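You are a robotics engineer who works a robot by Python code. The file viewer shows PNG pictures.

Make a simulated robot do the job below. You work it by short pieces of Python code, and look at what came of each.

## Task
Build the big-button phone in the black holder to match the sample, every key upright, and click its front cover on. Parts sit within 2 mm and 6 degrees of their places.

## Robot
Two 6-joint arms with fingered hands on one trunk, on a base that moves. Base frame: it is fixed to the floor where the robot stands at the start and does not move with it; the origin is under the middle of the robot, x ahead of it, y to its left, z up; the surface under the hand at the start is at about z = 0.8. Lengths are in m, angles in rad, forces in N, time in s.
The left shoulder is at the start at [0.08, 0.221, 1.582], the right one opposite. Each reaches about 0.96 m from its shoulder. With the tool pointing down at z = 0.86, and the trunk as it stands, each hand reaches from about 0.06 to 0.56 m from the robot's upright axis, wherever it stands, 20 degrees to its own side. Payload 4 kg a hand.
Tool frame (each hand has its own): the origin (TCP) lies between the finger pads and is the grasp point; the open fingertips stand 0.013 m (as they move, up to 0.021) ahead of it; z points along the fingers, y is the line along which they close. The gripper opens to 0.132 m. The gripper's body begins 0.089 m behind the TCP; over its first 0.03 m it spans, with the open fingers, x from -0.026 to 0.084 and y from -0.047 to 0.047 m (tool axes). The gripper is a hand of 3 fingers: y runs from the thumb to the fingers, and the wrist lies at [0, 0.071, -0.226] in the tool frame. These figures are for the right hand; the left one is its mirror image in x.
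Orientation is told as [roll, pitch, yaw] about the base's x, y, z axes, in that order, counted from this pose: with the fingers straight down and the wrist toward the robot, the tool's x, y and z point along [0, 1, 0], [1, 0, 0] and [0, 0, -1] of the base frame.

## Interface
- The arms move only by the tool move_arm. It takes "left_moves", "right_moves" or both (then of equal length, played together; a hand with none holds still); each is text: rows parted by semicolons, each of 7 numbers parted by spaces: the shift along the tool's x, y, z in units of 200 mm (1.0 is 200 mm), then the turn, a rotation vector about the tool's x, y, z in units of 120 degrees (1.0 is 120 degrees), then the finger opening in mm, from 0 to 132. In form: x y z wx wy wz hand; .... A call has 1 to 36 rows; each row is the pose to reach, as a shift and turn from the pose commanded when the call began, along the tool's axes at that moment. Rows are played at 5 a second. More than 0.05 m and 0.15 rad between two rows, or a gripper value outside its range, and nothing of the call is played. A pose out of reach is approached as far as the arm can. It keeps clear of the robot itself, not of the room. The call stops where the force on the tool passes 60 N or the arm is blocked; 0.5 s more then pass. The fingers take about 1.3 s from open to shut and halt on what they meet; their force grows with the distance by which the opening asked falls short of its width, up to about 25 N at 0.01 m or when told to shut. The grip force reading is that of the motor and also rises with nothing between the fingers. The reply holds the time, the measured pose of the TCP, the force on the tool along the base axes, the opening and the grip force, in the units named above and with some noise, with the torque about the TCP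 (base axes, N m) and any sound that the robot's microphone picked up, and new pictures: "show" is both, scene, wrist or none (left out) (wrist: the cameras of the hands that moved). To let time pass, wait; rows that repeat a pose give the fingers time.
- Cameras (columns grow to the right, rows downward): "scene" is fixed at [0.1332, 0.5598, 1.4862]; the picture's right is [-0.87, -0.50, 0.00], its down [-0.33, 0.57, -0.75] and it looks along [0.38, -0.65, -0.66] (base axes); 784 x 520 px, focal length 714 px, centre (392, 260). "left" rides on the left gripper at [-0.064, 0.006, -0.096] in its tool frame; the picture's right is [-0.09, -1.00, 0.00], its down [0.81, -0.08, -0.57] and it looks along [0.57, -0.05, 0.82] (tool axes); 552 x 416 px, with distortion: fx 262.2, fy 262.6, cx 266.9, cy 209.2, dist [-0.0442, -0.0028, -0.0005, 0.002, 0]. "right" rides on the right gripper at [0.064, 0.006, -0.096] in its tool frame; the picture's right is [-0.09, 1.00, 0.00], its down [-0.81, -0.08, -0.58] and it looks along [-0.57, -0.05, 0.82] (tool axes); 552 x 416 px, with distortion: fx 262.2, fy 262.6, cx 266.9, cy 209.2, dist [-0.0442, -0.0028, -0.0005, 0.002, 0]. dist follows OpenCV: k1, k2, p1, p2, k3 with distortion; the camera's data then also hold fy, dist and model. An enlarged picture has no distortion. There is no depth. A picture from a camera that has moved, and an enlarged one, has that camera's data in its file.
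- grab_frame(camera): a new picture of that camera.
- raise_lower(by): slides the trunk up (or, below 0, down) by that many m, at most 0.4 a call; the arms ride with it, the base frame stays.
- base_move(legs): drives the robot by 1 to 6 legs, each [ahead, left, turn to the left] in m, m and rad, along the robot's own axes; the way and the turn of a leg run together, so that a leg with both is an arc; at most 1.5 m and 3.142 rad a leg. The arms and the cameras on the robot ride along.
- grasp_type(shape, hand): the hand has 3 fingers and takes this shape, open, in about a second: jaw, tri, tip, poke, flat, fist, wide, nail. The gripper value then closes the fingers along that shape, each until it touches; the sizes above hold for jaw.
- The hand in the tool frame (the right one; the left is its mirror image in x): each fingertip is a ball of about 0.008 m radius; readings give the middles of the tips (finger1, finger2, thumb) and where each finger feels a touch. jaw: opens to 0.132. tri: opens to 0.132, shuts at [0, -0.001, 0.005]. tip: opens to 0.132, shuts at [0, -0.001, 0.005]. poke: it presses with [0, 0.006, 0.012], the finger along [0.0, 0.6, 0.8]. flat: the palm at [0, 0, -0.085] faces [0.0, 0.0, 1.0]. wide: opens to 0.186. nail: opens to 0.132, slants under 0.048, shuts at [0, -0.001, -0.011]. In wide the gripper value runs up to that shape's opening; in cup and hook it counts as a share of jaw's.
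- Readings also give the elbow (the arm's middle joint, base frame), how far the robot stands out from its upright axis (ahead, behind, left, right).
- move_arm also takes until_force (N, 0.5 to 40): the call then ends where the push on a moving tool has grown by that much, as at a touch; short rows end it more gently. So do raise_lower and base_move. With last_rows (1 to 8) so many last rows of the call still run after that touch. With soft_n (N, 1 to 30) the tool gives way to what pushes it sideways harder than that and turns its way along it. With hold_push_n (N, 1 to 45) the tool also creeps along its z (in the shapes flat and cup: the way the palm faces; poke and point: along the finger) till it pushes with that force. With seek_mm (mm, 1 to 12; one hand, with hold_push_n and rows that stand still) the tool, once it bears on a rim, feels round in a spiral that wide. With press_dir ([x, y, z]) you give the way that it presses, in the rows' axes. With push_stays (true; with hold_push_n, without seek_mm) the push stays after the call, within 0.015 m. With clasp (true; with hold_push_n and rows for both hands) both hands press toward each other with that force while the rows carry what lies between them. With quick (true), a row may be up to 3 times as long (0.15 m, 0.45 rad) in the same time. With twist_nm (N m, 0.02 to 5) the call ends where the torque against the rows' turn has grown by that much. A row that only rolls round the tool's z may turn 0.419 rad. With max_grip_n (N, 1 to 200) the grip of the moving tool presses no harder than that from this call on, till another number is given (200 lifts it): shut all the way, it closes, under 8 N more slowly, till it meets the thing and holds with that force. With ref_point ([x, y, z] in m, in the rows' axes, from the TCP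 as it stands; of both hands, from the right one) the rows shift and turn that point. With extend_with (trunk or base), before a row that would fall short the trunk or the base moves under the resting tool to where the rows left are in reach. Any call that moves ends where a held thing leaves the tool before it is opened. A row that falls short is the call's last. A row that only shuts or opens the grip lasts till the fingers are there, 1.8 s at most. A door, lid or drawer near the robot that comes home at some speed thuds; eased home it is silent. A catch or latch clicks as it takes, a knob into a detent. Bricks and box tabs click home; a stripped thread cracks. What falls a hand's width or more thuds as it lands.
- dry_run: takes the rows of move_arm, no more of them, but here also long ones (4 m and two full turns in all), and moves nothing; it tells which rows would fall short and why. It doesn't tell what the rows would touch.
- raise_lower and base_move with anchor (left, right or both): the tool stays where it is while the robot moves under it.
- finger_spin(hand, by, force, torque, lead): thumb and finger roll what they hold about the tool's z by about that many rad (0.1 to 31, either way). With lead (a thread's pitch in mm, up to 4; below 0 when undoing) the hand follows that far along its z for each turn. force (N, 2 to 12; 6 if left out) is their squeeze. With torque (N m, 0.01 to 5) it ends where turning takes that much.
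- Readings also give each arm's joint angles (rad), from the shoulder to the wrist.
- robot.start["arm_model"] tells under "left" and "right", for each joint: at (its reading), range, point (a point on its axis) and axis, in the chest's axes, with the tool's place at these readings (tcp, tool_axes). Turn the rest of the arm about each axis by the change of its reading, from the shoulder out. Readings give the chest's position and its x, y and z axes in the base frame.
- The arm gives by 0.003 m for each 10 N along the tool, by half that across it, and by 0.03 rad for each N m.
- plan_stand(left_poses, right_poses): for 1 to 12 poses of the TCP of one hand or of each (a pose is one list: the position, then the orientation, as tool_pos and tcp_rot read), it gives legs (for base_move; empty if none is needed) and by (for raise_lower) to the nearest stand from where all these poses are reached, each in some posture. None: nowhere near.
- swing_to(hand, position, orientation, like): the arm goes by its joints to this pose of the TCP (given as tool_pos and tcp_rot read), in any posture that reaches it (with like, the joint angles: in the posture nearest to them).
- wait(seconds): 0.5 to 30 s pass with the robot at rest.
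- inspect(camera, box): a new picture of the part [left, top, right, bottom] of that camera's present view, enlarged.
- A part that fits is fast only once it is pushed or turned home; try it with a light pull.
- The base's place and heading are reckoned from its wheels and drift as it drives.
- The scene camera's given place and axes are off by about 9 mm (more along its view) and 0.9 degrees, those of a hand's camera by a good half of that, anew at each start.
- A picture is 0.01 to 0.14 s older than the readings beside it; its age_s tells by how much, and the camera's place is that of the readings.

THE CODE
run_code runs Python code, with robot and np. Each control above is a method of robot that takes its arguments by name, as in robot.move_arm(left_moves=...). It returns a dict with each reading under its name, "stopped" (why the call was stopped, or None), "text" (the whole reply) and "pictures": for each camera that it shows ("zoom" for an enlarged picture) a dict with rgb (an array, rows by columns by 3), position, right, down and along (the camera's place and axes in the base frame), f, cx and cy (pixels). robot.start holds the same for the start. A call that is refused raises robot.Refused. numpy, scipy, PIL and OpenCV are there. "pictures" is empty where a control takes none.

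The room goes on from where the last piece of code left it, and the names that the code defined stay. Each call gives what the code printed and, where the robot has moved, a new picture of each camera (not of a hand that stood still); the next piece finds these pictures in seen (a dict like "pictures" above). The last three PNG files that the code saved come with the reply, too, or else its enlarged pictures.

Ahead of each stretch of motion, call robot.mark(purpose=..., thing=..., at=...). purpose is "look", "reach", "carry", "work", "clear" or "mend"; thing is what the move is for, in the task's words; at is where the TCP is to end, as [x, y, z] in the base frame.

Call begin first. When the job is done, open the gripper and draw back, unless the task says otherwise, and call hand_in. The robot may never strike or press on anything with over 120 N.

Request:
begin()

```text
The code runs in /workdir/runs/start0.
t: 0.0
left_tool_pos: [0.614, 0.2926, 0.9862]
left_tcp_rot: [-0.001, 0.001, 0.0]
left_wrist_force: [-0.2, 0.1, 0.7]
left_torque: [0.0, -0.04, 0.0]
left_grip_width: 0.1318
left_gripper_force: 0.0
left_shape: jaw
left_fingertips: [[-0.0123, 0.0738, 0.0045], [0.0126, 0.0744, 0.0042], [0.0005, -0.0755, 0.0033]]
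left_joint angles: [0.117, 0.747, 0.0, 0.581, -0.084, -2.019, -0.127]
left_elbow: [0.3607, 0.2533, 1.3347]
right_tool_pos: [0.6394, -0.2342, 1.0108]
right_tcp_rot: [0.0, 0.002, 0.001]
right_wrist_force: [-0.3, -0.7, -0.7]
right_torque: [0.0, 0.03, 0.02]
right_grip_width: 0.132
right_gripper_force: 0.0
right_shape: jaw
right_fingertips: [[0.0121, 0.0737, 0.0051], [-0.0122, 0.0735, 0.0048], [-0.0006, -0.075, 0.0034]]
right_joint angles: [0.023, 0.834, 0.0, 0.497, -0.016, -2.026, -0.024]
right_elbow: [0.3843, -0.2288, 1.3585]
trunk travel left (down, up): [-0.834, 0.006]
robot x, y, heading: [0.0012, -0.0035, -0.001]
stands out: [0.766, 0.29, 0.335, 0.294]
chest position: [0.0069, 0.0004, 1.5821]
chest axes: [[1.0, 0.0, -0.0038], [0.0, 1.0, -0.0002], [0.0038, 0.0002, 1.0]]
at 0 s; pictures: scene, right, left
```

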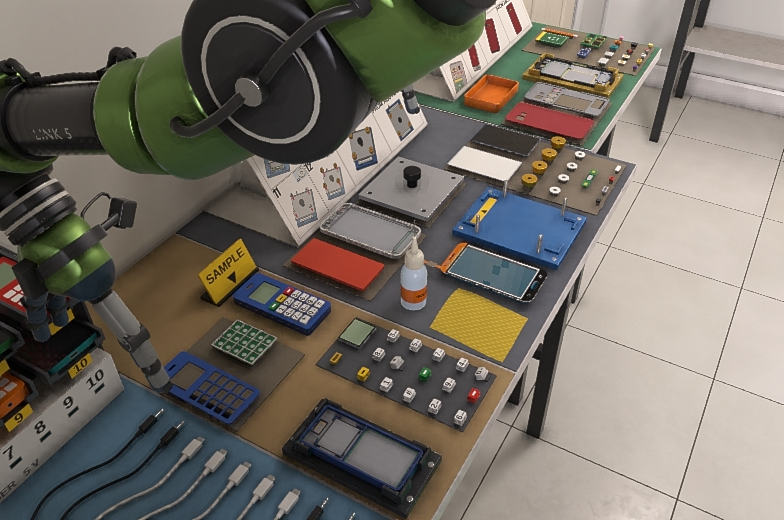

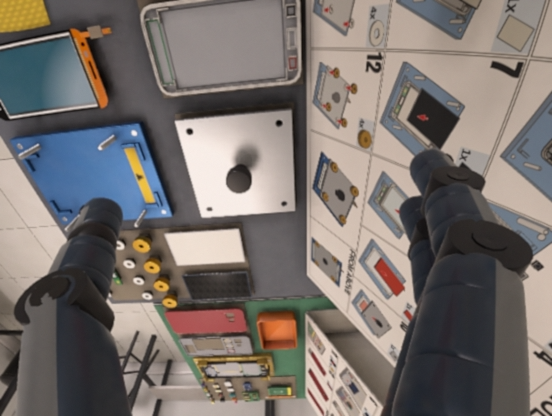

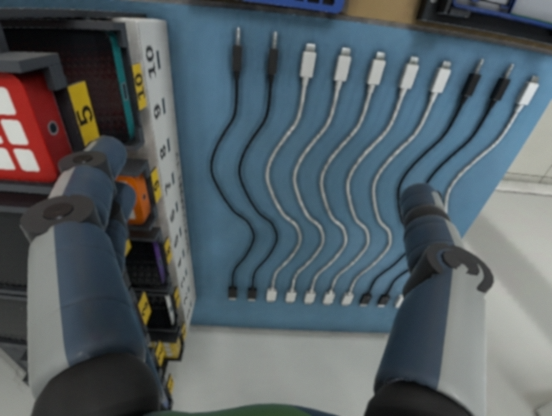

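```python
import numpy as np
from PIL import Image
print(robot.start.keys())
print(robot.start['arm_model'])
for k,v in robot.start['pictures'].items(): print(k,{a:b for a,b in v.items() if a!='rgb'})
def zoom(cam,box,name):
    r=robot.inspect(camera=cam,box=box)
    p=r['pictures']['zoom']
    Image.fromarray(p['rgb']).save(name)
    return p
z1=zoom('scene',[305,305,505,440],'z1.png')
z2=zoom('scene',[190,235,345,345],'z2.png')
z3=zoom('scene',[270,385,450,520],'z3.png')
print({a:b for a,b in z1.items() if a!='rgb'}, z1['rgb'].shape)
```

```text
dict_keys(['stopped', 'text', 't', 'left_tool_pos', 'left_tcp_rot', 'left_wrist_force', 'left_torque', 'left_grip_width', 'left_gripper_force', 'left_shape', 'left_fingertips', 'left_joint angles', 'left_elbow', 'right_tool_pos', 'right_tcp_rot', 'right_wrist_force', 'right_torque', 'right_grip_width', 'right_gripper_force', 'right_shape', 'right_fingertips', 'right_joint angles', 'right_elbow', 'trunk travel left (down, up)', 'robot x, y, heading', 'stands out', 'chest position', 'chest axes', 'pictures', 'arm_model'])
{'left': {'at': [0.11729, 0.74787, 0.0, 0.58119, -0.08343, -2.01987, -0.12654], 'range': [[-1.8675, 1.8675], [-1.15192, 2.16421], [0.0, 0.0], [0.03491, 2.56563], [-2.86234, 2.86234], [-2.00713, 2.00713], [-3.00197, 3.00197]], 'point': [[0.0736, 0.2205, 0.1041], [0.074, 0.2206, 0.0005], [0.1503, 0.2295, -0.0817], [0.3558, 0.2537, -0.2476], [0.4525, 0.2651, -0.3103], [0.677, 0.2916, -0.3651], [0.6323, 0.2916, -0.419]], 'axis': [[-0.0038, -0.0002, 1.0], [0.1171, -0.9931, 0.0003], [0.0, 0.0, 0.0], [0.1171, -0.9931, 0.0003], [-0.9651, -0.1137, 0.2357], [0.0972, -0.992, -0.0807], [0.638, -0.0001, 0.7701]], 'slides': [False, False, False, False, False, False, False], 'tcp': [0.6077, 0.2916, -0.5911], 'tool_axes': [[0.0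, 1.0, 0.0002], [1.0, 0.0, 0.0063], [0.0063, 0.0002, -1.0]]}, 'right': {'at': [0.02321, 0.83374, 0.0, 0.49655, -0.01658, -2.02598, -0.02513], 'range': [[-1.8675, 1.8675], [-1.15192, 2.16421], [0.0, 0.0], [0.03491, 2.56563], [-2.86234, 2.86234], [-2.00713, 2.00713], [-3.00197, 3.00197]], 'point': [[0.0736, -0.2211, 0.104], [0.074, -0.2211, 0.0004], [0.1575, -0.223, -0.0749], [0.3779, -0.2281, -0.2224], [0.4754, -0.2303, -0.2849], [0.7014, -0.2356, -0.3394], [0.6567, -0.2356, -0.3933]], 'axis': [[0.0038, 0.0002, -1.0], [-0.0232, -0.9997, -0.0003], [0.0, 0.0, 0.0], [-0.0232, -0.9997, -0.0003], [0.9719, -0.0225, -0.2344], [-0.0193, -0.9997, 0.0158], [-0.6381, 0.0002, -0.77]], 'slides': [False, False, False, False, False, False, False], 'tcp': [0.6321, -0.2355, -0.5655], 'tool_axes': [[0.0, 1.0, 0.0002], [1.0, 0.0, 0.0061], [0.0061, 0.0002, -1.0]]}}
scene {'position': array([0.1332, 0.5598, 1.4862]), 'right': array([-0.8659, -0.5002,  0.    ]), 'down': array([-0.3305,  0.5721, -0.7506]), 'along': array([ 0.3755, -0.65  , -0.6607]), 'f': 714.3, 'cx': 392.0, 'cy': 260.0, 'age_s': 0.092}
right {'position': array([ 0.6449, -0.1735,  1.1074]), 'right': array([ 0.9958, -0.092 , -0.0026]), 'down': array([-0.0739, -0.8158,  0.5736]), 'along': array([-0.0549, -0.571 , -0.8191]), 'f': 262.2, 'cx': 266.9, 'cy': 209.2, 'fy': 262.6, 'dist': array([-0.0442, -0.0028, -0.0005,  0.002 ,  0.    ]), 'model': 'radial', 'age_s': 0.051}
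left {'position': array([0.6209, 0.2285, 1.0817]), 'right': array([-0.9957, -0.0925,  0.002 ]), 'down': array([-0.0744,  0.8137,  0.5767]), 'along': array([-0.0549,  0.574 , -0.817 ]), 'f': 262.2, 'cx': 266.9, 'cy': 209.2, 'fy': 262.6, 'dist': array([-0.0442, -0.0028, -0.0005,  0.002 ,  0.    ]), 'model': 'radial', 'age_s': 0.043}
{'position': array([0.1332, 0.5598, 1.4862]), 'right': array([-0.8659, -0.5002,  0.    ]), 'down': array([-0.3305,  0.5721, -0.7506]), 'along': array([ 0.3755, -0.65  , -0.6607]), 'f': 2751.5, 'cx': 341.9, 'cy': -173.3, 'age_s': 0.092} (520, 784, 3)
at 0 s; pictures: z1.png, z2.png, z3.png
```

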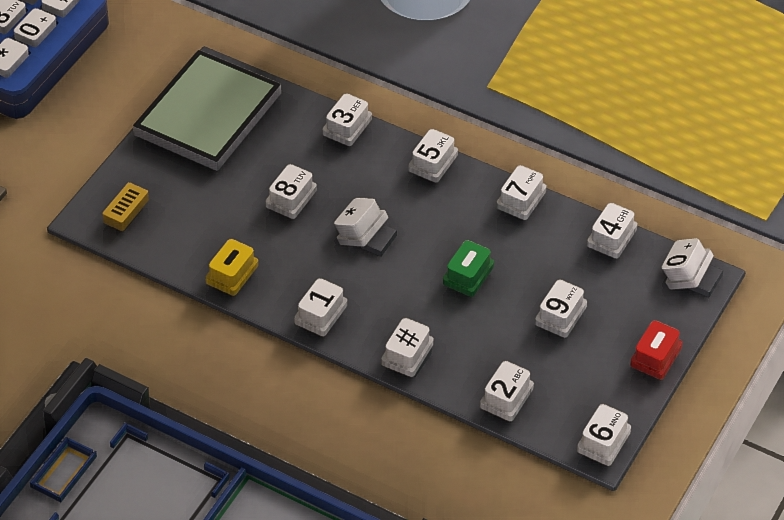

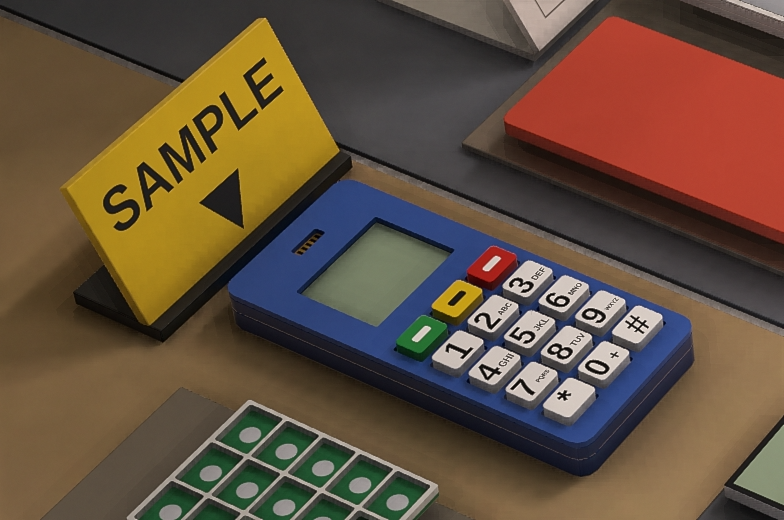

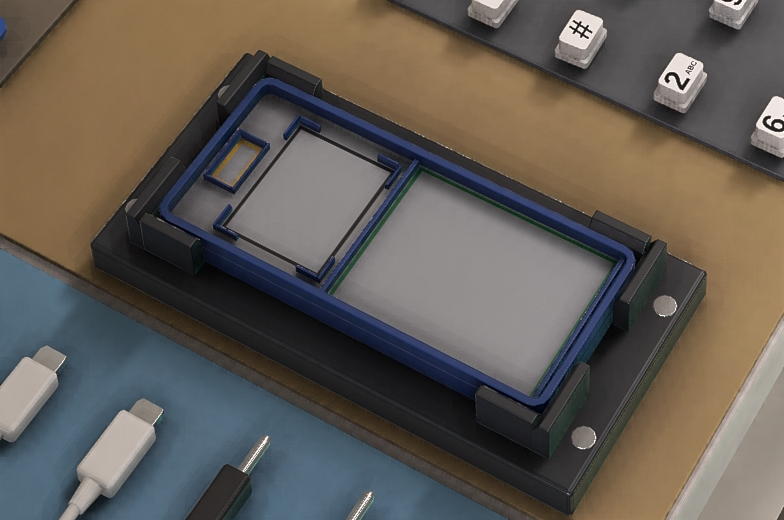

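```python
z4=zoom('scene',[160,305,310,435],'z4.png')
z5=zoom('scene',[375,335,445,395],'z5.png')
z6=zoom('scene',[445,350,505,410],'z6.png')
```

```text
at 0 s; pictures: z4.png, z5.png, z6.png
```

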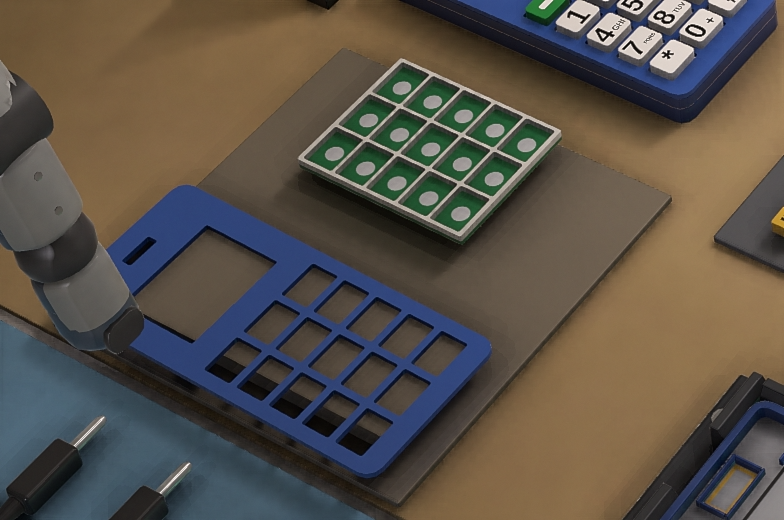

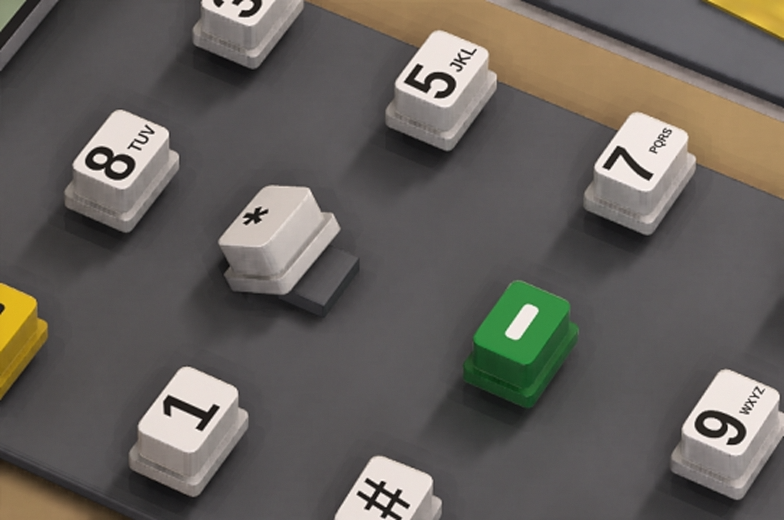

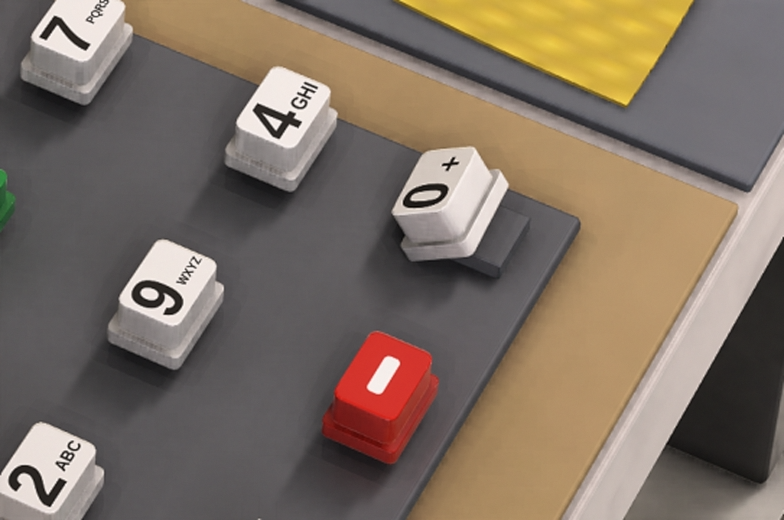

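```python
import cv2
def ray(p,u,v):
    if 'dist' in p:
        K=np.array([[p['f'],0,p['cx']],[0,p.get('fy',p['f']),p['cy']],[0,0,1.]])
        x,y=cv2.undistortPoints(np.array([[[u,v]]],float),K,np.array(p['dist']))[0,0]
    else:
        x,y=(u-p['cx'])/p['f'],(v-p['cy'])/p.get('fy',p['f'])
    d=np.array(p['along'])+x*np.array(p['right'])+y*np.array(p['down'])
    return np.array(p['position']),d/np.linalg.norm(d)
def hit(p,u,v,z):
    o,d=ray(p,u,v); return o+d*(z-o[2])/d[2]
def proj(p,X):
    X=np.atleast_2d(X)-np.array(p['position'])
    c=np.stack([X@p['right'],X@p['down'],X@p['along']],1)
    if 'dist' in p:
        K=np.array([[p['f'],0,p['cx']],[0,p.get('fy',p['f']),p['cy']],[0,0,1.]])
        return cv2.projectPoints(c,np.zeros(3),np.zeros(3),K,np.array(p['dist']))[0][:,0]
    return np.stack([p['cx']+p['f']*c[:,0]/c[:,2],p['cy']+p['f']*c[:,1]/c[:,2]],1)
np.set_printoptions(precision=4,suppress=True,linewidth=160)
kpx={'3':(346,111),'5':(433,147),'7':(521,184),'4':(611,222),'0':(685,258),'8':(290,183),'*':(358,214),'G':(468,260),'9':(561,299),'R':(657,341),'Y':(231,258),'1':(321,297),'#':(408,338),'2':(507,382),'6':(604,425),'spk':(125,203),'disp':(208,105)}
for k,(u,v) in kpx.items(): print(k,hit(z1,u,v,0.812))
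print('mat',[hit(z1,u,v,0.803) for u,v in [(48,230),(204,47),(745,270),(615,487)]])
print('disp',[hit(z1,u,v,0.808) for u,v in [(134,124),(201,49),(281,84),(217,161)]])
print('board',[hit(z4,u,v,0.812) for u,v in [(299,159),(402,58),(562,131),(463,238)]])
print('cover',[hit(z4,u,v,0.812) for u,v in [(186,181),(496,347),(376,481)]])
print('shell',[hit(z3,u,v,0.82) for u,v in [(155,215),(264,75),(640,254),(540,411)]])
print('sample',[hit(z2,u,v,0.82) for u,v in [(224,294),(346,177),(697,322),(587,452)]])
def rect(p,xr,yr,z,s=4000):
    # top-down view: up = +x, left = +y
    W=int((yr[1]-yr[0])*s);H=int((xr[1]-xr[0])*s)
    yy,xx=np.meshgrid(yr[1]-np.arange(W)/s,xr[1]-np.arange(H)/s)
    P=np.stack([xx.ravel(),yy.ravel(),np.full(xx.size,z)],1)
    uv=proj(p,P).reshape(H,W,2).astype(np.float32)
    return cv2.remap(p['rgb'],uv[...,0],uv[...,1],cv2.INTER_CUBIC)
sc=robot.start['pictures']['scene']
Image.fromarray(rect(sc,(0.25,0.8),(-0.2,0.3),0.81,1600)).save('top.png')
```

```text
3 [0.4438 0.0195 0.812 ]
5 [0.4111 0.0191 0.812 ]
7 [0.3788 0.0189 0.812 ]
4 [0.3467 0.0188 0.812 ]
0 [0.3201 0.0204 0.812 ]
8 [0.4437 0.0559 0.812 ]
* [0.4182 0.0562 0.812 ]
G [0.3788 0.0553 0.812 ]
9 [0.3465 0.0546 0.812 ]
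R [0.3138 0.0545 0.812 ]
Y [0.4438 0.0919 0.812 ]
1 [0.4114 0.0912 0.812 ]
# [0.3803 0.0916 0.812 ]
2 [0.3464 0.0912 0.812 ]
6 [0.3142 0.0907 0.812 ]
spk [0.4852 0.0896 0.812 ]
disp [0.4849 0.0401 0.812 ]
mat [array([0.5051, 0.1053, 0.803 ]), array([0.5052, 0.0109, 0.803 ]), array([0.304 , 0.0082, 0.803 ]), array([0.304 , 0.1029, 0.803 ])]
disp [array([0.5037, 0.0566, 0.808 ]), array([0.5028, 0.0162, 0.808 ]), array([0.4707, 0.0166, 0.808 ]), array([0.4711, 0.0567, 0.808 ])]
board [array([0.6321, 0.1498, 0.812 ]), array([0.6322, 0.0991, 0.812 ]), array([0.5676, 0.0989, 0.812 ]), array([0.5672, 0.1496, 0.812 ])]
cover [array([0.6565, 0.1745, 0.812 ]), array([0.5325, 0.1778, 0.812 ]), array([0.5325, 0.2326, 0.812 ])]
shell [array([0.4505, 0.2155, 0.82  ]), array([0.4511, 0.1592, 0.82  ]), array([0.3249, 0.1578, 0.82  ]), array([0.3252, 0.2143, 0.82  ])]
sample [array([0.659, 0.076, 0.82 ]), array([0.6597, 0.0199, 0.82  ]), array([0.5373, 0.0186, 0.82  ]), array([0.5355, 0.0747, 0.82  ])]
at 0 s; pictures: top.png
```

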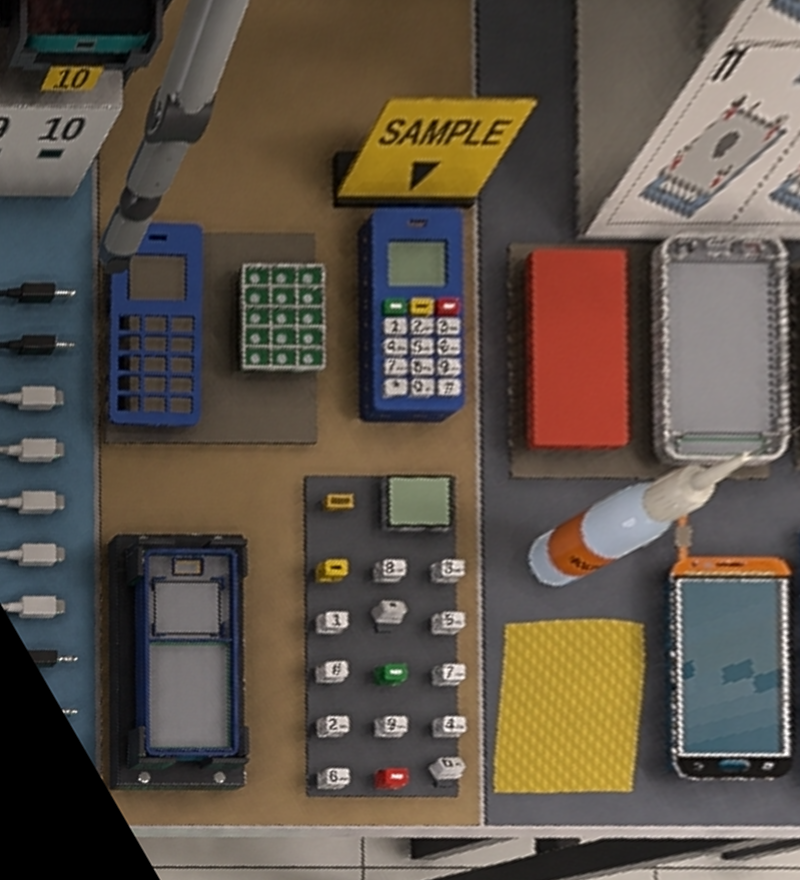

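```python
z7=zoom('scene',[295,395,375,460],'z7.png')
z8=zoom('scene',[355,430,445,515],'z8.png')
z9=zoom('scene',[205,315,285,370],'z9.png')
print(z7['f'],z8['f'],z9['f'])
```

```text
5714.8 4370.1 6753.8
at 0 s; pictures: z7.png, z8.png, z9.png
```

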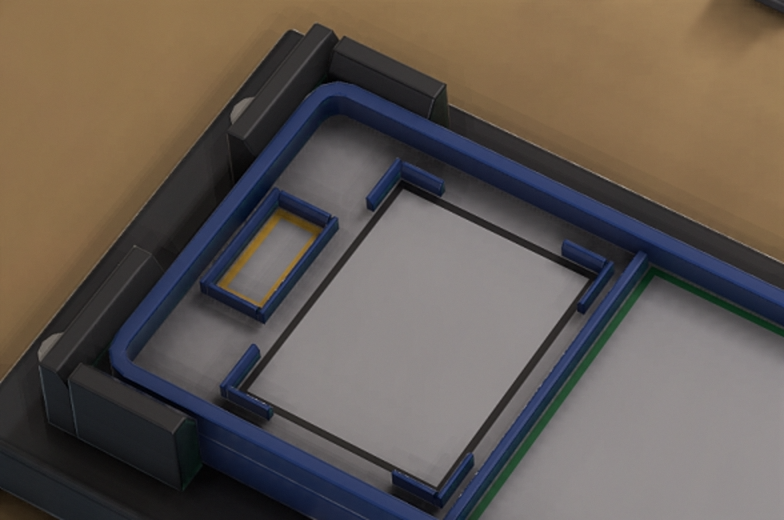

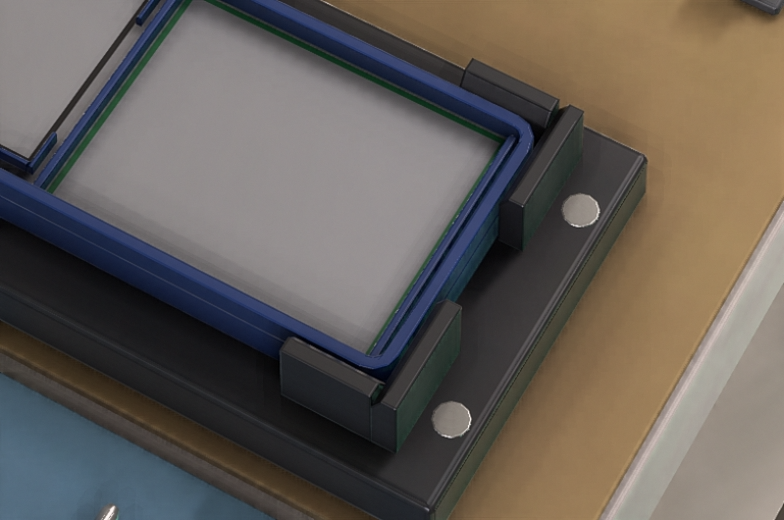

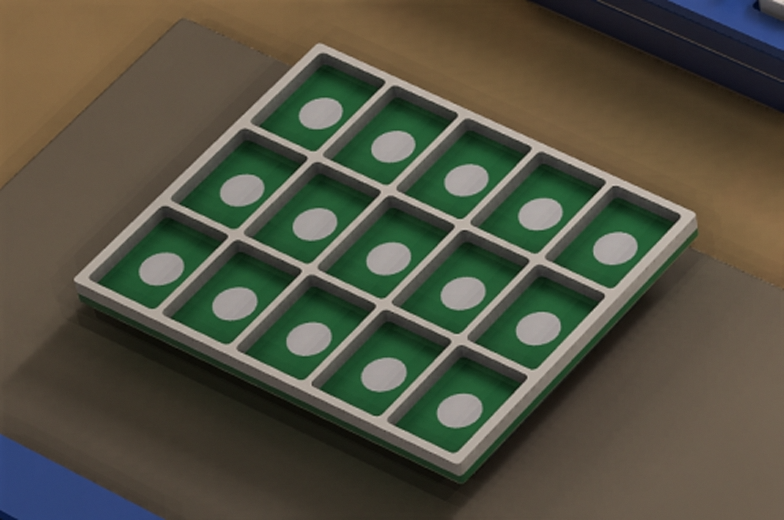

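```python
z10=zoom('scene',[318,312,390,385],'z10.png')
z11=zoom('scene',[255,275,335,335],'z11.png')
z12=zoom('scene',[175,365,270,432],'z12.png')
```

```text
at 0 s; pictures: z10.png, z11.png, z12.png
```

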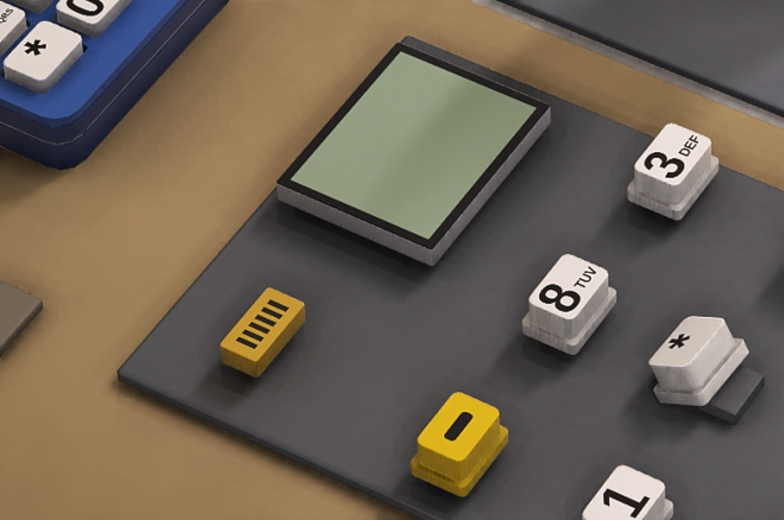

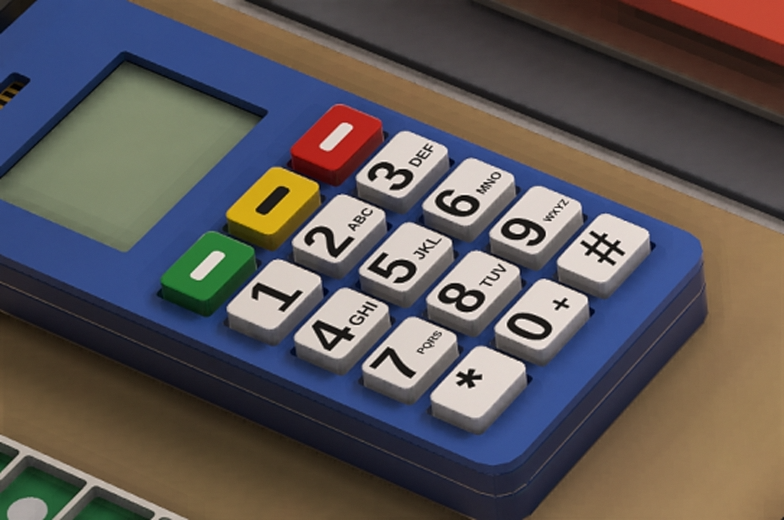

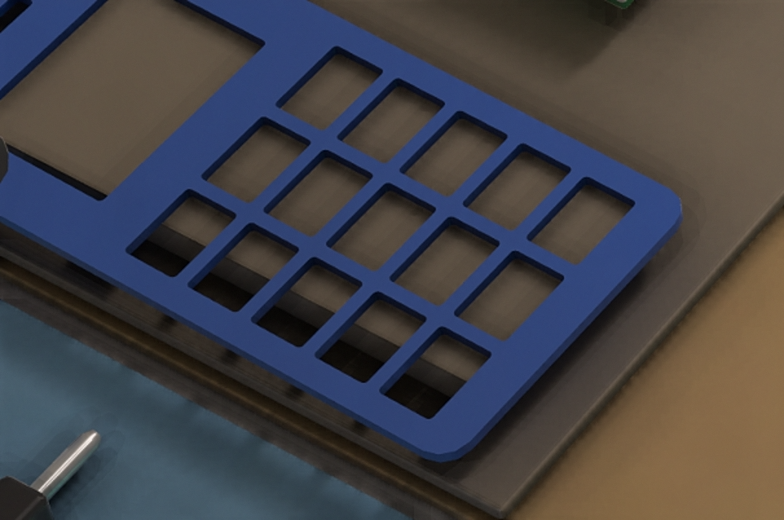

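```python
from scipy.spatial.transform import Rotation as Rot
from scipy.optimize import least_squares
R0=np.array([[0,1,0],[1,0,0],[0,0,-1.]]).T
def Rof(rpy): return Rot.from_euler('xyz',rpy).as_matrix()@R0
am=robot.start['arm_model']['left']
def fk(q):
    R=np.eye(3);t=np.zeros(3);pts=[]
    for i in range(7):
        a=np.array(am['axis'][i]);p=np.array(am['point'][i])
        pts.append(R@p+t)
        if np.linalg.norm(a)<.5: continue
        Ri=Rot.from_rotvec(a/np.linalg.norm(a)*(q[i]-am['at'][i])).as_matrix()
        t=R@(p-Ri@p)+t;R=R@Ri
    return R@np.array(am['tcp'])+t,R@np.array(am['tool_axes']).T,pts
def ik(P,R,chest,q0=None):
    idx=[0,1,3,4,5,6]
    q0=np.array(am['at']) if q0 is None else np.array(q0)
    def f(x):
        q=q0.copy();q[idx]=x
        p,r,_=fk(q)
        return np.r_[p+chest-P,0.2*Rot.from_matrix(r@R.T).as_rotvec()]
    s=least_squares(f,q0[idx]);q=q0.copy();q[idx]=s.x
    return q,np.linalg.norm(s.fun)
for dz in [0,-0.1,-0.15,-0.2,-0.25]:
    print(dz)
    for P in [(0.6,0.125,0.81),(0.6,0.2,0.81),(0.6,0.125,0.9),(0.31,0.02,0.80),(0.31,0.02,0.86),(0.38,0.187,0.82),(0.33,0.19,0.9)]:
        for yaw in [0,-1.57]:
            q,e=ik(np.array(P),Rof([0,0,yaw]),np.array([0.0069,0,1.582+dz]))
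            print('  ',P,yaw,q.round(2),round(e,4))
```

```text
0
   (0.6, 0.125, 0.81) 0 [-0.16  0.69  0.    0.21  0.11 -1.38  0.12] 0.0631
   (0.6, 0.125, 0.81) -1.57 [-0.3   0.66  0.    0.21 -0.73 -1.1  -0.85] 0.0385
   (0.6, 0.2, 0.81) 0 [-0.04  0.69  0.    0.21  0.02 -1.4   0.03] 0.0592
   (0.6, 0.2, 0.81) -1.57 [-0.16  0.64  0.    0.21 -0.79 -1.05 -0.93] 0.0294
   (0.6, 0.125, 0.9) 0 [-0.16  0.8   0.    0.21  0.1  -1.63  0.13] 0.0211
   (0.6, 0.125, 0.9) -1.57 [-0.31  0.61  0.    0.54 -0.66 -1.44 -1.07] 0.0
   (0.31, 0.02, 0.8) 0 [-0.59  0.09  0.    1.02  0.37 -1.71  0.53] 0.0
   (0.31, 0.02, 0.8) -1.57 [-0.87  0.07  0.    1.04 -0.42 -1.67 -0.62] 0.0
   (0.31, 0.02, 0.86) 0 [-0.59 -0.    0.    1.32  0.39 -1.9   0.61] 0.0
   (0.31, 0.02, 0.86) -1.57 [-0.87 -0.01  0.    1.33 -0.44 -1.86 -0.71] 0.0
   (0.38, 0.187, 0.82) 0 [-0.09  0.08  0.    1.09  0.06 -1.87  0.09] 0.0
   (0.38, 0.187, 0.82) -1.57 [-0.34 -0.07  0.    1.26 -0.65 -1.49 -1.08] 0.0
   (0.33, 0.19, 0.9) 0 [-0.1  -0.14  0.    1.58  0.07 -2.14  0.11] 0.0
   (0.33, 0.19, 0.9) -1.57 [-0.39 -0.28  0.    1.7  -0.64 -1.71 -1.18] 0.0
-0.1
   (0.6, 0.125, 0.81) 0 [-0.16  0.82  0.    0.21  0.1  -1.66  0.14] 0.0169
   (0.6, 0.125, 0.81) -1.57 [-0.31  0.58  0.    0.63 -0.66 -1.49 -1.11] 0.0
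   (0.6, 0.2, 0.81) 0 [-0.04  0.81  0.    0.21  0.02 -1.68  0.03] 0.013
   (0.6, 0.2, 0.81) -1.57 [-0.17  0.49  0.    0.79 -0.69 -1.46 -1.25] 0.0
   (0.6, 0.125, 0.9) 0 [-0.16  0.68  0.    0.74  0.12 -2.11  0.19] 0.0
   (0.6, 0.125, 0.9) -1.57 [-0.31  0.47  0.    1.1  -0.67 -1.77 -1.33] 0.0
   (0.31, 0.02, 0.8) 0 [-0.59 -0.03  0.    1.47  0.41 -2.02  0.66] 0.0
   (0.31, 0.02, 0.8) -1.57 [-0.87 -0.05  0.    1.49 -0.46 -1.97 -0.77] 0.0
   (0.31, 0.02, 0.86) 0 [-0.59 -0.06  0.    1.68  0.45 -2.18  0.75] 0.0
   (0.31, 0.02, 0.86) -1.57 [-0.87 -0.07  0.    1.69 -0.51 -2.13 -0.86] 0.0
   (0.38, 0.187, 0.82) 0 [-0.09 -0.02  0.    1.52  0.07 -2.2   0.11] 0.0
   (0.38, 0.187, 0.82) -1.57 [-0.34 -0.16  0.    1.66 -0.66 -1.73 -1.27] 0.0
   (0.33, 0.19, 0.9) 0 [-0.1  -0.16  0.    1.9   0.1  -2.43  0.15] 0.0
   (0.33, 0.19, 0.9) -1.57 [-0.39 -0.3   0.    2.02 -0.69 -1.93 -1.36] 0.0
-0.15
   (0.6, 0.125, 0.81) 0 [-0.16  0.78  0.    0.41  0.11 -1.89  0.16] 0.0
   (0.6, 0.125, 0.81) -1.57 [-0.31  0.49  0.    0.94 -0.66 -1.66 -1.24] 0.0
   (0.6, 0.2, 0.81) 0 [-0.04  0.72  0.    0.54  0.02 -1.96  0.04] 0.0
   (0.6, 0.2, 0.81) -1.57 [-0.17  0.43  0.    1.04 -0.69 -1.61 -1.37] 0.0
   (0.6, 0.125, 0.9) 0 [-0.16  0.64  0.    0.96  0.14 -2.28  0.21] 0.0
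   (0.6, 0.125, 0.9) -1.57 [-0.31  0.46  0.    1.25 -0.7  -1.88 -1.42] 0.0
   (0.31, 0.02, 0.8) 0 [-0.59 -0.06  0.    1.65  0.45 -2.15  0.73] 0.0
   (0.31, 0.02, 0.8) -1.57 [-0.87 -0.07  0.    1.66 -0.5  -2.11 -0.84] 0.0
   (0.31, 0.02, 0.86) 0 [-0.59 -0.06  0.    1.82  0.51 -2.31  0.83] 0.0
   (0.31, 0.02, 0.86) -1.57 [-0.87 -0.07  0.    1.84 -0.56 -2.26 -0.95] 0.0
   (0.38, 0.187, 0.82) 0 [-0.09 -0.03  0.    1.68  0.08 -2.34  0.13] 0.0
   (0.38, 0.187, 0.82) -1.57 [-0.34 -0.18  0.    1.82 -0.68 -1.85 -1.36] 0.0
   (0.33, 0.19, 0.9) 0 [-0.1  -0.15  0.    2.03  0.12 -2.58  0.17] 0.0
   (0.33, 0.19, 0.9) -1.57 [-0.39 -0.29  0.    2.15 -0.73 -2.05 -1.47] 0.0
-0.2
   (0.6, 0.125, 0.81) 0 [-0.16  0.66  0.    0.79  0.12 -2.15  0.19] 0.0
   (0.6, 0.125, 0.81) -1.57 [-0.31  0.46  0.    1.13 -0.68 -1.79 -1.35] 0.0
   (0.6, 0.2, 0.81) 0 [-0.04  0.63  0.    0.85  0.03 -2.18  0.04] 0.0
   (0.6, 0.2, 0.81) -1.57 [-0.17  0.4   0.    1.22 -0.69 -1.73 -1.47] 0.0
   (0.6, 0.125, 0.9) 0 [-0.16  0.64  0.    1.1   0.16 -2.43  0.24] 0.0
   (0.6, 0.125, 0.9) -1.57 [-0.31  0.47  0.    1.37 -0.73 -1.98 -1.52] 0.0
   (0.31, 0.02, 0.8) 0 [-0.59 -0.06  0.    1.79  0.5  -2.28  0.81] 0.0
   (0.31, 0.02, 0.8) -1.57 [-0.87 -0.07  0.    1.81 -0.55 -2.23 -0.93] 0.0
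   (0.31, 0.02, 0.86) 0 [-0.59 -0.04  0.    1.95  0.59 -2.43  0.94] 0.0
   (0.31, 0.02, 0.86) -1.57 [-0.87 -0.05  0.    1.96 -0.64 -2.38 -1.06] 0.0
   (0.38, 0.187, 0.82) 0 [-0.09 -0.03  0.    1.82  0.1  -2.49  0.15] 0.0
   (0.38, 0.187, 0.82) -1.57 [-0.34 -0.17  0.    1.96 -0.71 -1.96 -1.46] 0.0
   (0.33, 0.19, 0.9) 0 [-0.1  -0.11  0.    2.14  0.15 -2.73  0.22] 0.0
   (0.33, 0.19, 0.9) -1.57 [-0.39 -0.25  0.    2.27 -0.8  -2.16 -1.6 ] 0.0
-0.25
   (0.6, 0.125, 0.81) 0 [-0.16  0.63  0.    0.99  0.14 -2.31  0.22] 0.0
   (0.6, 0.125, 0.81) -1.57 [-0.31  0.46  0.    1.28 -0.7  -1.9  -1.44] 0.0
   (0.6, 0.2, 0.81) 0 [-0.04  0.61  0.    1.04  0.03 -2.35  0.05] 0.0
   (0.6, 0.2, 0.81) -1.57 [-0.17  0.41  0.    1.36 -0.72 -1.84 -1.57] 0.0
   (0.6, 0.125, 0.9) 0 [-0.16  0.66  0.    1.21  0.19 -2.56  0.28] 0.0
   (0.6, 0.125, 0.9) -1.57 [-0.31  0.51  0.    1.47 -0.77 -2.08 -1.62] 0.0
   (0.31, 0.02, 0.8) 0 [-0.59 -0.04  0.    1.92  0.57 -2.41  0.92] 0.0
   (0.31, 0.02, 0.8) -1.57 [-0.87 -0.05  0.    1.94 -0.62 -2.35 -1.04] 0.0
   (0.31, 0.02, 0.86) 0 [-0.59  0.01  0.    2.05  0.7  -2.55  1.09] 0.0
   (0.31, 0.02, 0.86) -1.57 [-0.87 -0.01  0.    2.07 -0.75 -2.49 -1.21] 0.0
   (0.38, 0.187, 0.82) 0 [-0.09 -0.    0.    1.94  0.12 -2.63  0.18] 0.0
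   (0.38, 0.187, 0.82) -1.57 [-0.34 -0.14  0.    2.09 -0.76 -2.07 -1.57] 0.0
   (0.33, 0.19, 0.9) 0 [-0.1  -0.05  0.    2.24  0.25 -2.88  0.31] 0.0
   (0.33, 0.19, 0.9) -1.57 [-0.39 -0.19  0.    2.38 -0.89 -2.27 -1.75] 0.0
at 0 s; pictures: none, as the robot has not moved
```

```python
pr=robot.start['pictures']['right']; pl=robot.start['pictures']['left']
def tri(obs):
    A=np.zeros((3,3));b=np.zeros(3)
    for p,u,v in obs:
        o,d=ray(p,u,v);M=np.eye(3)-np.outer(d,d);A+=M;b+=M@o
    X=np.linalg.solve(A,b)
    return X,[np.round(proj(p,X)[0]-[u,v],1) for p,u,v in obs]
print('stand foot',hit(pr,309,60,0.8),hit(pr,307,272,0.8),hit(sc,297,245,0.8),hit(sc,426,124,0.8))
print('12',tri([(pr,372,63),(sc,306,170)]))
print('11',hit(sc,277,194,0.86))
print('rack 10 label',tri([(pl,152,57),(sc,96,380)]))
print('rack 10 tag',tri([(pl,140,85),(sc,79,366)]))
a=zoom('scene',[230,60,450,260],'a.png')
b=zoom('scene',[0,230,200,450],'b.png')
c=zoom('right',[280,0,552,300],'c.png')
```

```text
stand foot [ 0.6848 -0.2044  0.8   ] [ 0.681  -0.5255  0.8   ] [ 0.6626 -0.0738  0.8   ] [ 0.6596 -0.4775  0.8   ]
12 (array([ 0.74  , -0.2092,  0.8283]), [array([-0.8,  0.5]), array([-0.5, -0.1])])
11 [ 0.7108 -0.0992  0.86  ]
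rack 10 label (array([0.7253, 0.2591, 0.8018]), [array([ 1.3, -1.2]), array([-1.5, -0.1])])
rack 10 tag (array([0.7196, 0.2749, 0.8482]), [array([ 2.7, -2. ]), array([-2.5, -0.5])])
at 0 s; pictures: a.png, b.png, c.png
```

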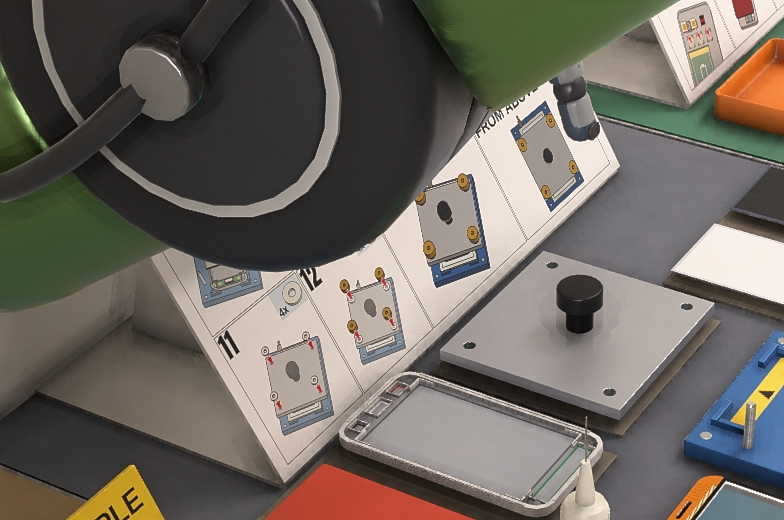

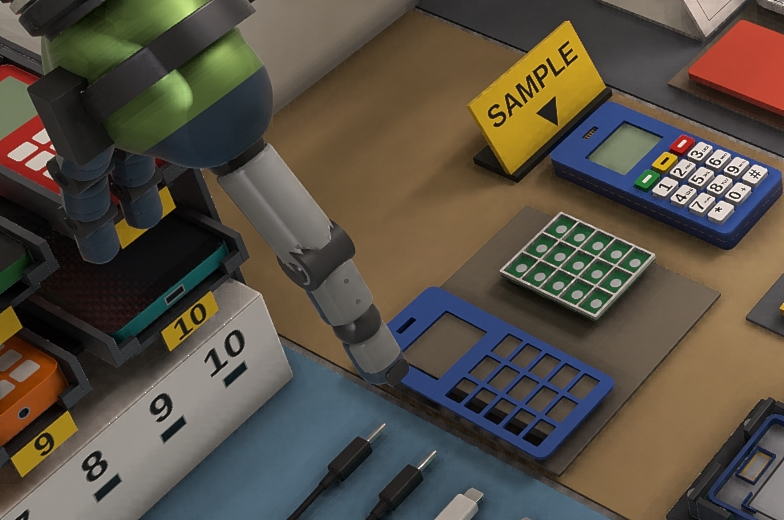

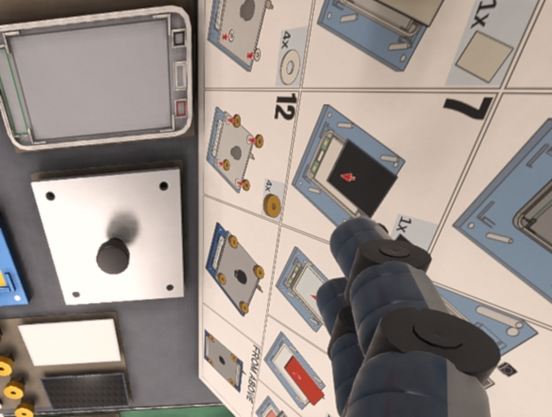

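```python
print('jack1 tip',tri([(pl,239,28),(sc,163,410)]))
print('jack2 tip',tri([(pl,275,32),(sc,184,422)]))
print('usb1',tri([(pl,311,44),(sc,204,439)]))
print('usb4',tri([(pl,415,57),(sc,271,478)]))
print('plate knob',tri([(pr,238,179),(sc,412,171)]))
print('stand corner',tri([(pr,307,272),(sc,426,124)]))
print('white corner',tri([(pr,164,233),(sc,505,181)]))
print('7',tri([(pr,372,63),(sc,306,170)]))
d=zoom('left',[150,0,552,130],'d.png')
```

```text
jack1 tip (array([0.6495, 0.2318, 0.7615]), [array([-0.6,  0.8]), array([ 0.8, -0.3])])
jack2 tip (array([0.6129, 0.2327, 0.7636]), [array([-1.1,  1.4]), array([ 1.4, -0.6])])
usb1 (array([0.5746, 0.2398, 0.7652]), [array([-1.1,  1.4]), array([ 1.4, -0.7])])
usb4 (array([0.4681, 0.2424, 0.7751]), [array([-4.2,  4.6]), array([ 4.1, -2.9])])
plate knob (array([ 0.5975, -0.3228,  0.8123]), [array([ 2.9, -4.8]), array([ 3.6, -2.3])])
stand corner (array([ 0.6882, -0.5492,  0.7652]), [array([ 1.7, -5.9]), array([ 3.7, -4.6])])
white corner (array([ 0.4644, -0.4124,  0.7905]), [array([ 2.5, -6.9]), array([ 4.2, -5.3])])
7 (array([ 0.74  , -0.2092,  0.8283]), [array([-0.8,  0.5]), array([-0.5, -0.1])])
at 0 s; pictures: d.png
```

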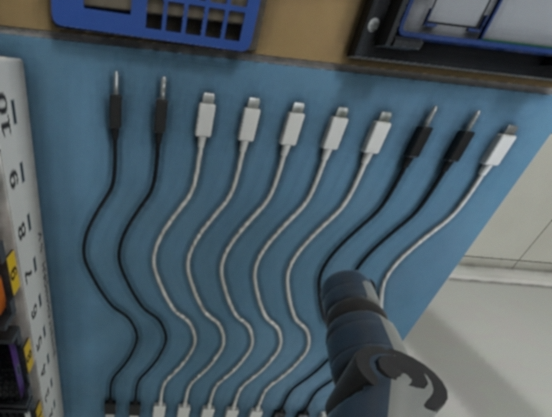

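```python
ZT=0.765
for k,(u,v) in kpx.items(): print(k,hit(z1,u,v,0.777))
print('bottle',hit(sc,413,302,ZT))
print('board',np.mean([hit(z4,u,v,0.782) for u,v in [(299,159),(402,58),(562,131),(463,238)]],0))
print('shell',[hit(z3,u,v,0.787) for u,v in [(155,215),(264,75),(640,254),(540,411)]])
S={'r':robot.start,'g':132.}
LOG=[]
def pose(r=None):
    r=r or S['r']; return np.array(r['left_tool_pos']),Rof(r['left_tcp_rot'])
def brief(r):
    print('t',r['t'],'stop',r['stopped'],'pos',r['left_tool_pos'],'rot',r['left_tcp_rot'],'F',r['left_wrist_force'],'w',r['left_grip_width'],'gf',r['left_gripper_force'],'q',r['left_joint angles'],'chest',r['chest position'][2])
def rows_from(Ps,Rs,gs,P0=None,Ra=None):
    p,R=pose()
    if P0 is not None:p=P0
    if Ra is not None:R=Ra
    out=[]
    for P,Q,g in zip(Ps,Rs,gs):
        d=R.T@(np.array(P)-p)/0.2
        w=Rot.from_matrix(R.T@Q).as_rotvec()/np.radians(120) if Q is not None else np.zeros(3)
        out.append(' '.join('%.5f'%x for x in np.r_[d,w])+' %.1f'%g)
    return '; '.join(out)
def plan(way,rpy=None,g=None,n=None,step=0.022,hold=0,rot_frac=1.0):
    # smooth Bezier path from the present pose; way = control points, the last is the goal
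    p,R=pose(); C=np.array([p]+[np.array(w,float) for w in way])
    def bez(t):
        c=C.copy()
        while len(c)>1:c=c[:-1]*(1-t)+c[1:]*t
        return c[0]
    T=np.linspace(0,1,200);B=np.array([bez(t) for t in T]);L=np.r_[0,np.cumsum(np.linalg.norm(np.diff(B,axis=0),axis=1))]
    Q=R if rpy is None else Rof(rpy); w=Rot.from_matrix(R.T@Q).as_rotvec()
    if n is None:n=int(max(2,np.ceil(L[-1]/step)+1,np.ceil(np.linalg.norm(w)/0.09/rot_frac)))
    g=S['g'] if g is None else g
    Ps=[];Rs=[];gs=[]
    for i in range(1,n+1):
        u=i/n;s=0.5-0.5*np.cos(np.pi*u)
        t=np.interp(s*L[-1],L,T) if L[-1]>1e-7 else 1
        sr=0.5-0.5*np.cos(np.pi*min(1,u/rot_frac))
        Ps.append(bez(t));Rs.append(R@Rot.from_rotvec(w*sr).as_matrix());gs.append(S['g']+(g-S['g'])*min(1,u*1.3))
    for i in range(hold):Ps.append(Ps[-1]);Rs.append(Rs[-1]);gs.append(g)
    return rows_from(Ps,Rs,gs),g
def go(way,rpy=None,g=None,n=None,step=0.022,hold=0,rot_frac=1.0,show='none',**kw):
    rows,g=plan(way,rpy,g,n,step,hold,rot_frac)
    r=robot.move_arm(left_moves=rows,show=show,**kw)
    S['r']=r;S['g']=g;LOG.append(r);brief(r);return r
YAW=[0,0,-np.pi/2]
rows,g=plan([(0.50,0.10,0.89)],YAW,40)
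print(robot.dry_run(left_moves=rows)['text'])
for dz in [0,-0.04,-0.08,-0.12,-0.15]:
    print(dz,[ (P,ik(np.array(P),Rof(YAW),np.array([0.0069,0,1.582+dz]))[0][[3,5]].round(2).tolist()) for P in [(0.625,0.1,0.78),(0.62,0.186,0.78),(0.505,0.01,0.77),(0.324,-0.01,0.82),(0.35,0.17,0.84)]])
```

```text
3 [ 0.4599 -0.0085  0.777 ]
5 [ 0.4255 -0.009   0.777 ]
7 [ 0.3916 -0.0092  0.777 ]
4 [ 0.3577 -0.0093  0.777 ]
0 [ 0.3298 -0.0076  0.777 ]
8 [0.4598 0.0297 0.777 ]
* [0.433  0.0301 0.777 ]
G [0.3916 0.0291 0.777 ]
9 [0.3576 0.0284 0.777 ]
R [0.3232 0.0283 0.777 ]
Y [0.4599 0.0676 0.777 ]
1 [0.4259 0.0669 0.777 ]
# [0.3931 0.0673 0.777 ]
2 [0.3575 0.0668 0.777 ]
6 [0.3236 0.0664 0.777 ]
spk [0.5035 0.0652 0.777 ]
disp [0.5031 0.0131 0.777 ]
bottle [ 0.4715 -0.0859  0.765 ]
board [0.6205 0.105  0.782 ]
shell [array([0.4663, 0.1984, 0.787 ]), array([0.4669, 0.1393, 0.787 ]), array([0.3344, 0.1379, 0.787 ]), array([0.3347, 0.1972, 0.787 ])]
left hand would fall short: row 4, 5, 6 (row 4: joint 5 at its end (1 is at the shoulder); short by 0.007 m and 0.035 rad; another posture of the arm reaches the last pose; with extend_with the robot looks for a place from which the rows are in reach)
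left fingertips at the last pose, as now bent (base frame): [[0.487, 0.025, 0.886], [0.511, 0.025, 0.886], [0.499, 0.174, 0.887]]
0 [((0.625, 0.1, 0.78), [0.21, -1.01]), ((0.62, 0.186, 0.78), [0.21, -0.97]), ((0.505, 0.01, 0.77), [0.21, -1.15]), ((0.324, -0.01, 0.82), [1.03, -1.73]), ((0.35, 0.17, 0.84), [1.41, -1.59])]
-0.04 [((0.625, 0.1, 0.78), [0.21, -1.1]), ((0.62, 0.186, 0.78), [0.21, -1.06]), ((0.505, 0.01, 0.77), [0.21, -1.26]), ((0.324, -0.01, 0.82), [1.23, -1.86]), ((0.35, 0.17, 0.84), [1.57, -1.69])]
-0.08 [((0.625, 0.1, 0.78), [0.21, -1.2]), ((0.62, 0.186, 0.78), [0.21, -1.16]), ((0.505, 0.01, 0.77), [0.38, -1.45]), ((0.324, -0.01, 0.82), [1.39, -1.98]), ((0.35, 0.17, 0.84), [1.71, -1.78])]
-0.12 [((0.625, 0.1, 0.78), [0.21, -1.3]), ((0.62, 0.186, 0.78), [-0.06, -1.14]), ((0.505, 0.01, 0.77), [0.79, -1.66]), ((0.324, -0.01, 0.82), [1.54, -2.08]), ((0.35, 0.17, 0.84), [1.84, -1.87])]
-0.15 [((0.625, 0.1, 0.78), [0.41, -1.45]), ((0.62, 0.186, 0.78), [0.74, -1.48]), ((0.505, 0.01, 0.77), [0.96, -1.76]), ((0.324, -0.01, 0.82), [1.63, -2.16]), ((0.35, 0.17, 0.84), [1.93, -1.94])]
at 0 s; pictures: scene
```

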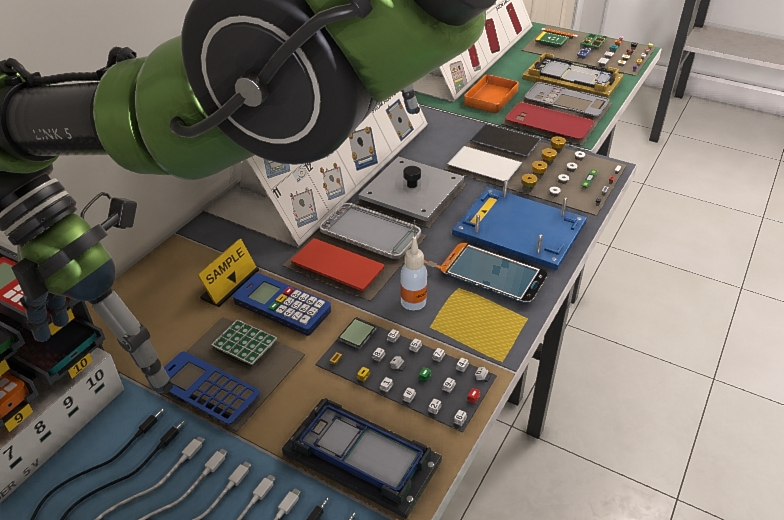

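```python
for way,rf in [([(0.60,0.25,0.95),(0.50,0.07,0.95)],0.8),([(0.614,0.26,0.94),(0.56,0.15,0.95),(0.50,0.07,0.95)],0.7)]:
    rows,g=plan(way,YAW,30,rot_frac=rf,n=26)
    print(robot.dry_run(left_moves=rows)['text'])
```

```text
every row is in reach
left fingertips at the last pose, as now bent (base frame): [[0.487, -0.005, 0.946], [0.511, -0.005, 0.946], [0.499, 0.144, 0.947]]
every row is in reach
left fingertips at the last pose, as now bent (base frame): [[0.487, -0.005, 0.946], [0.511, -0.005, 0.946], [0.499, 0.144, 0.947]]
at 0 s; pictures: scene
```

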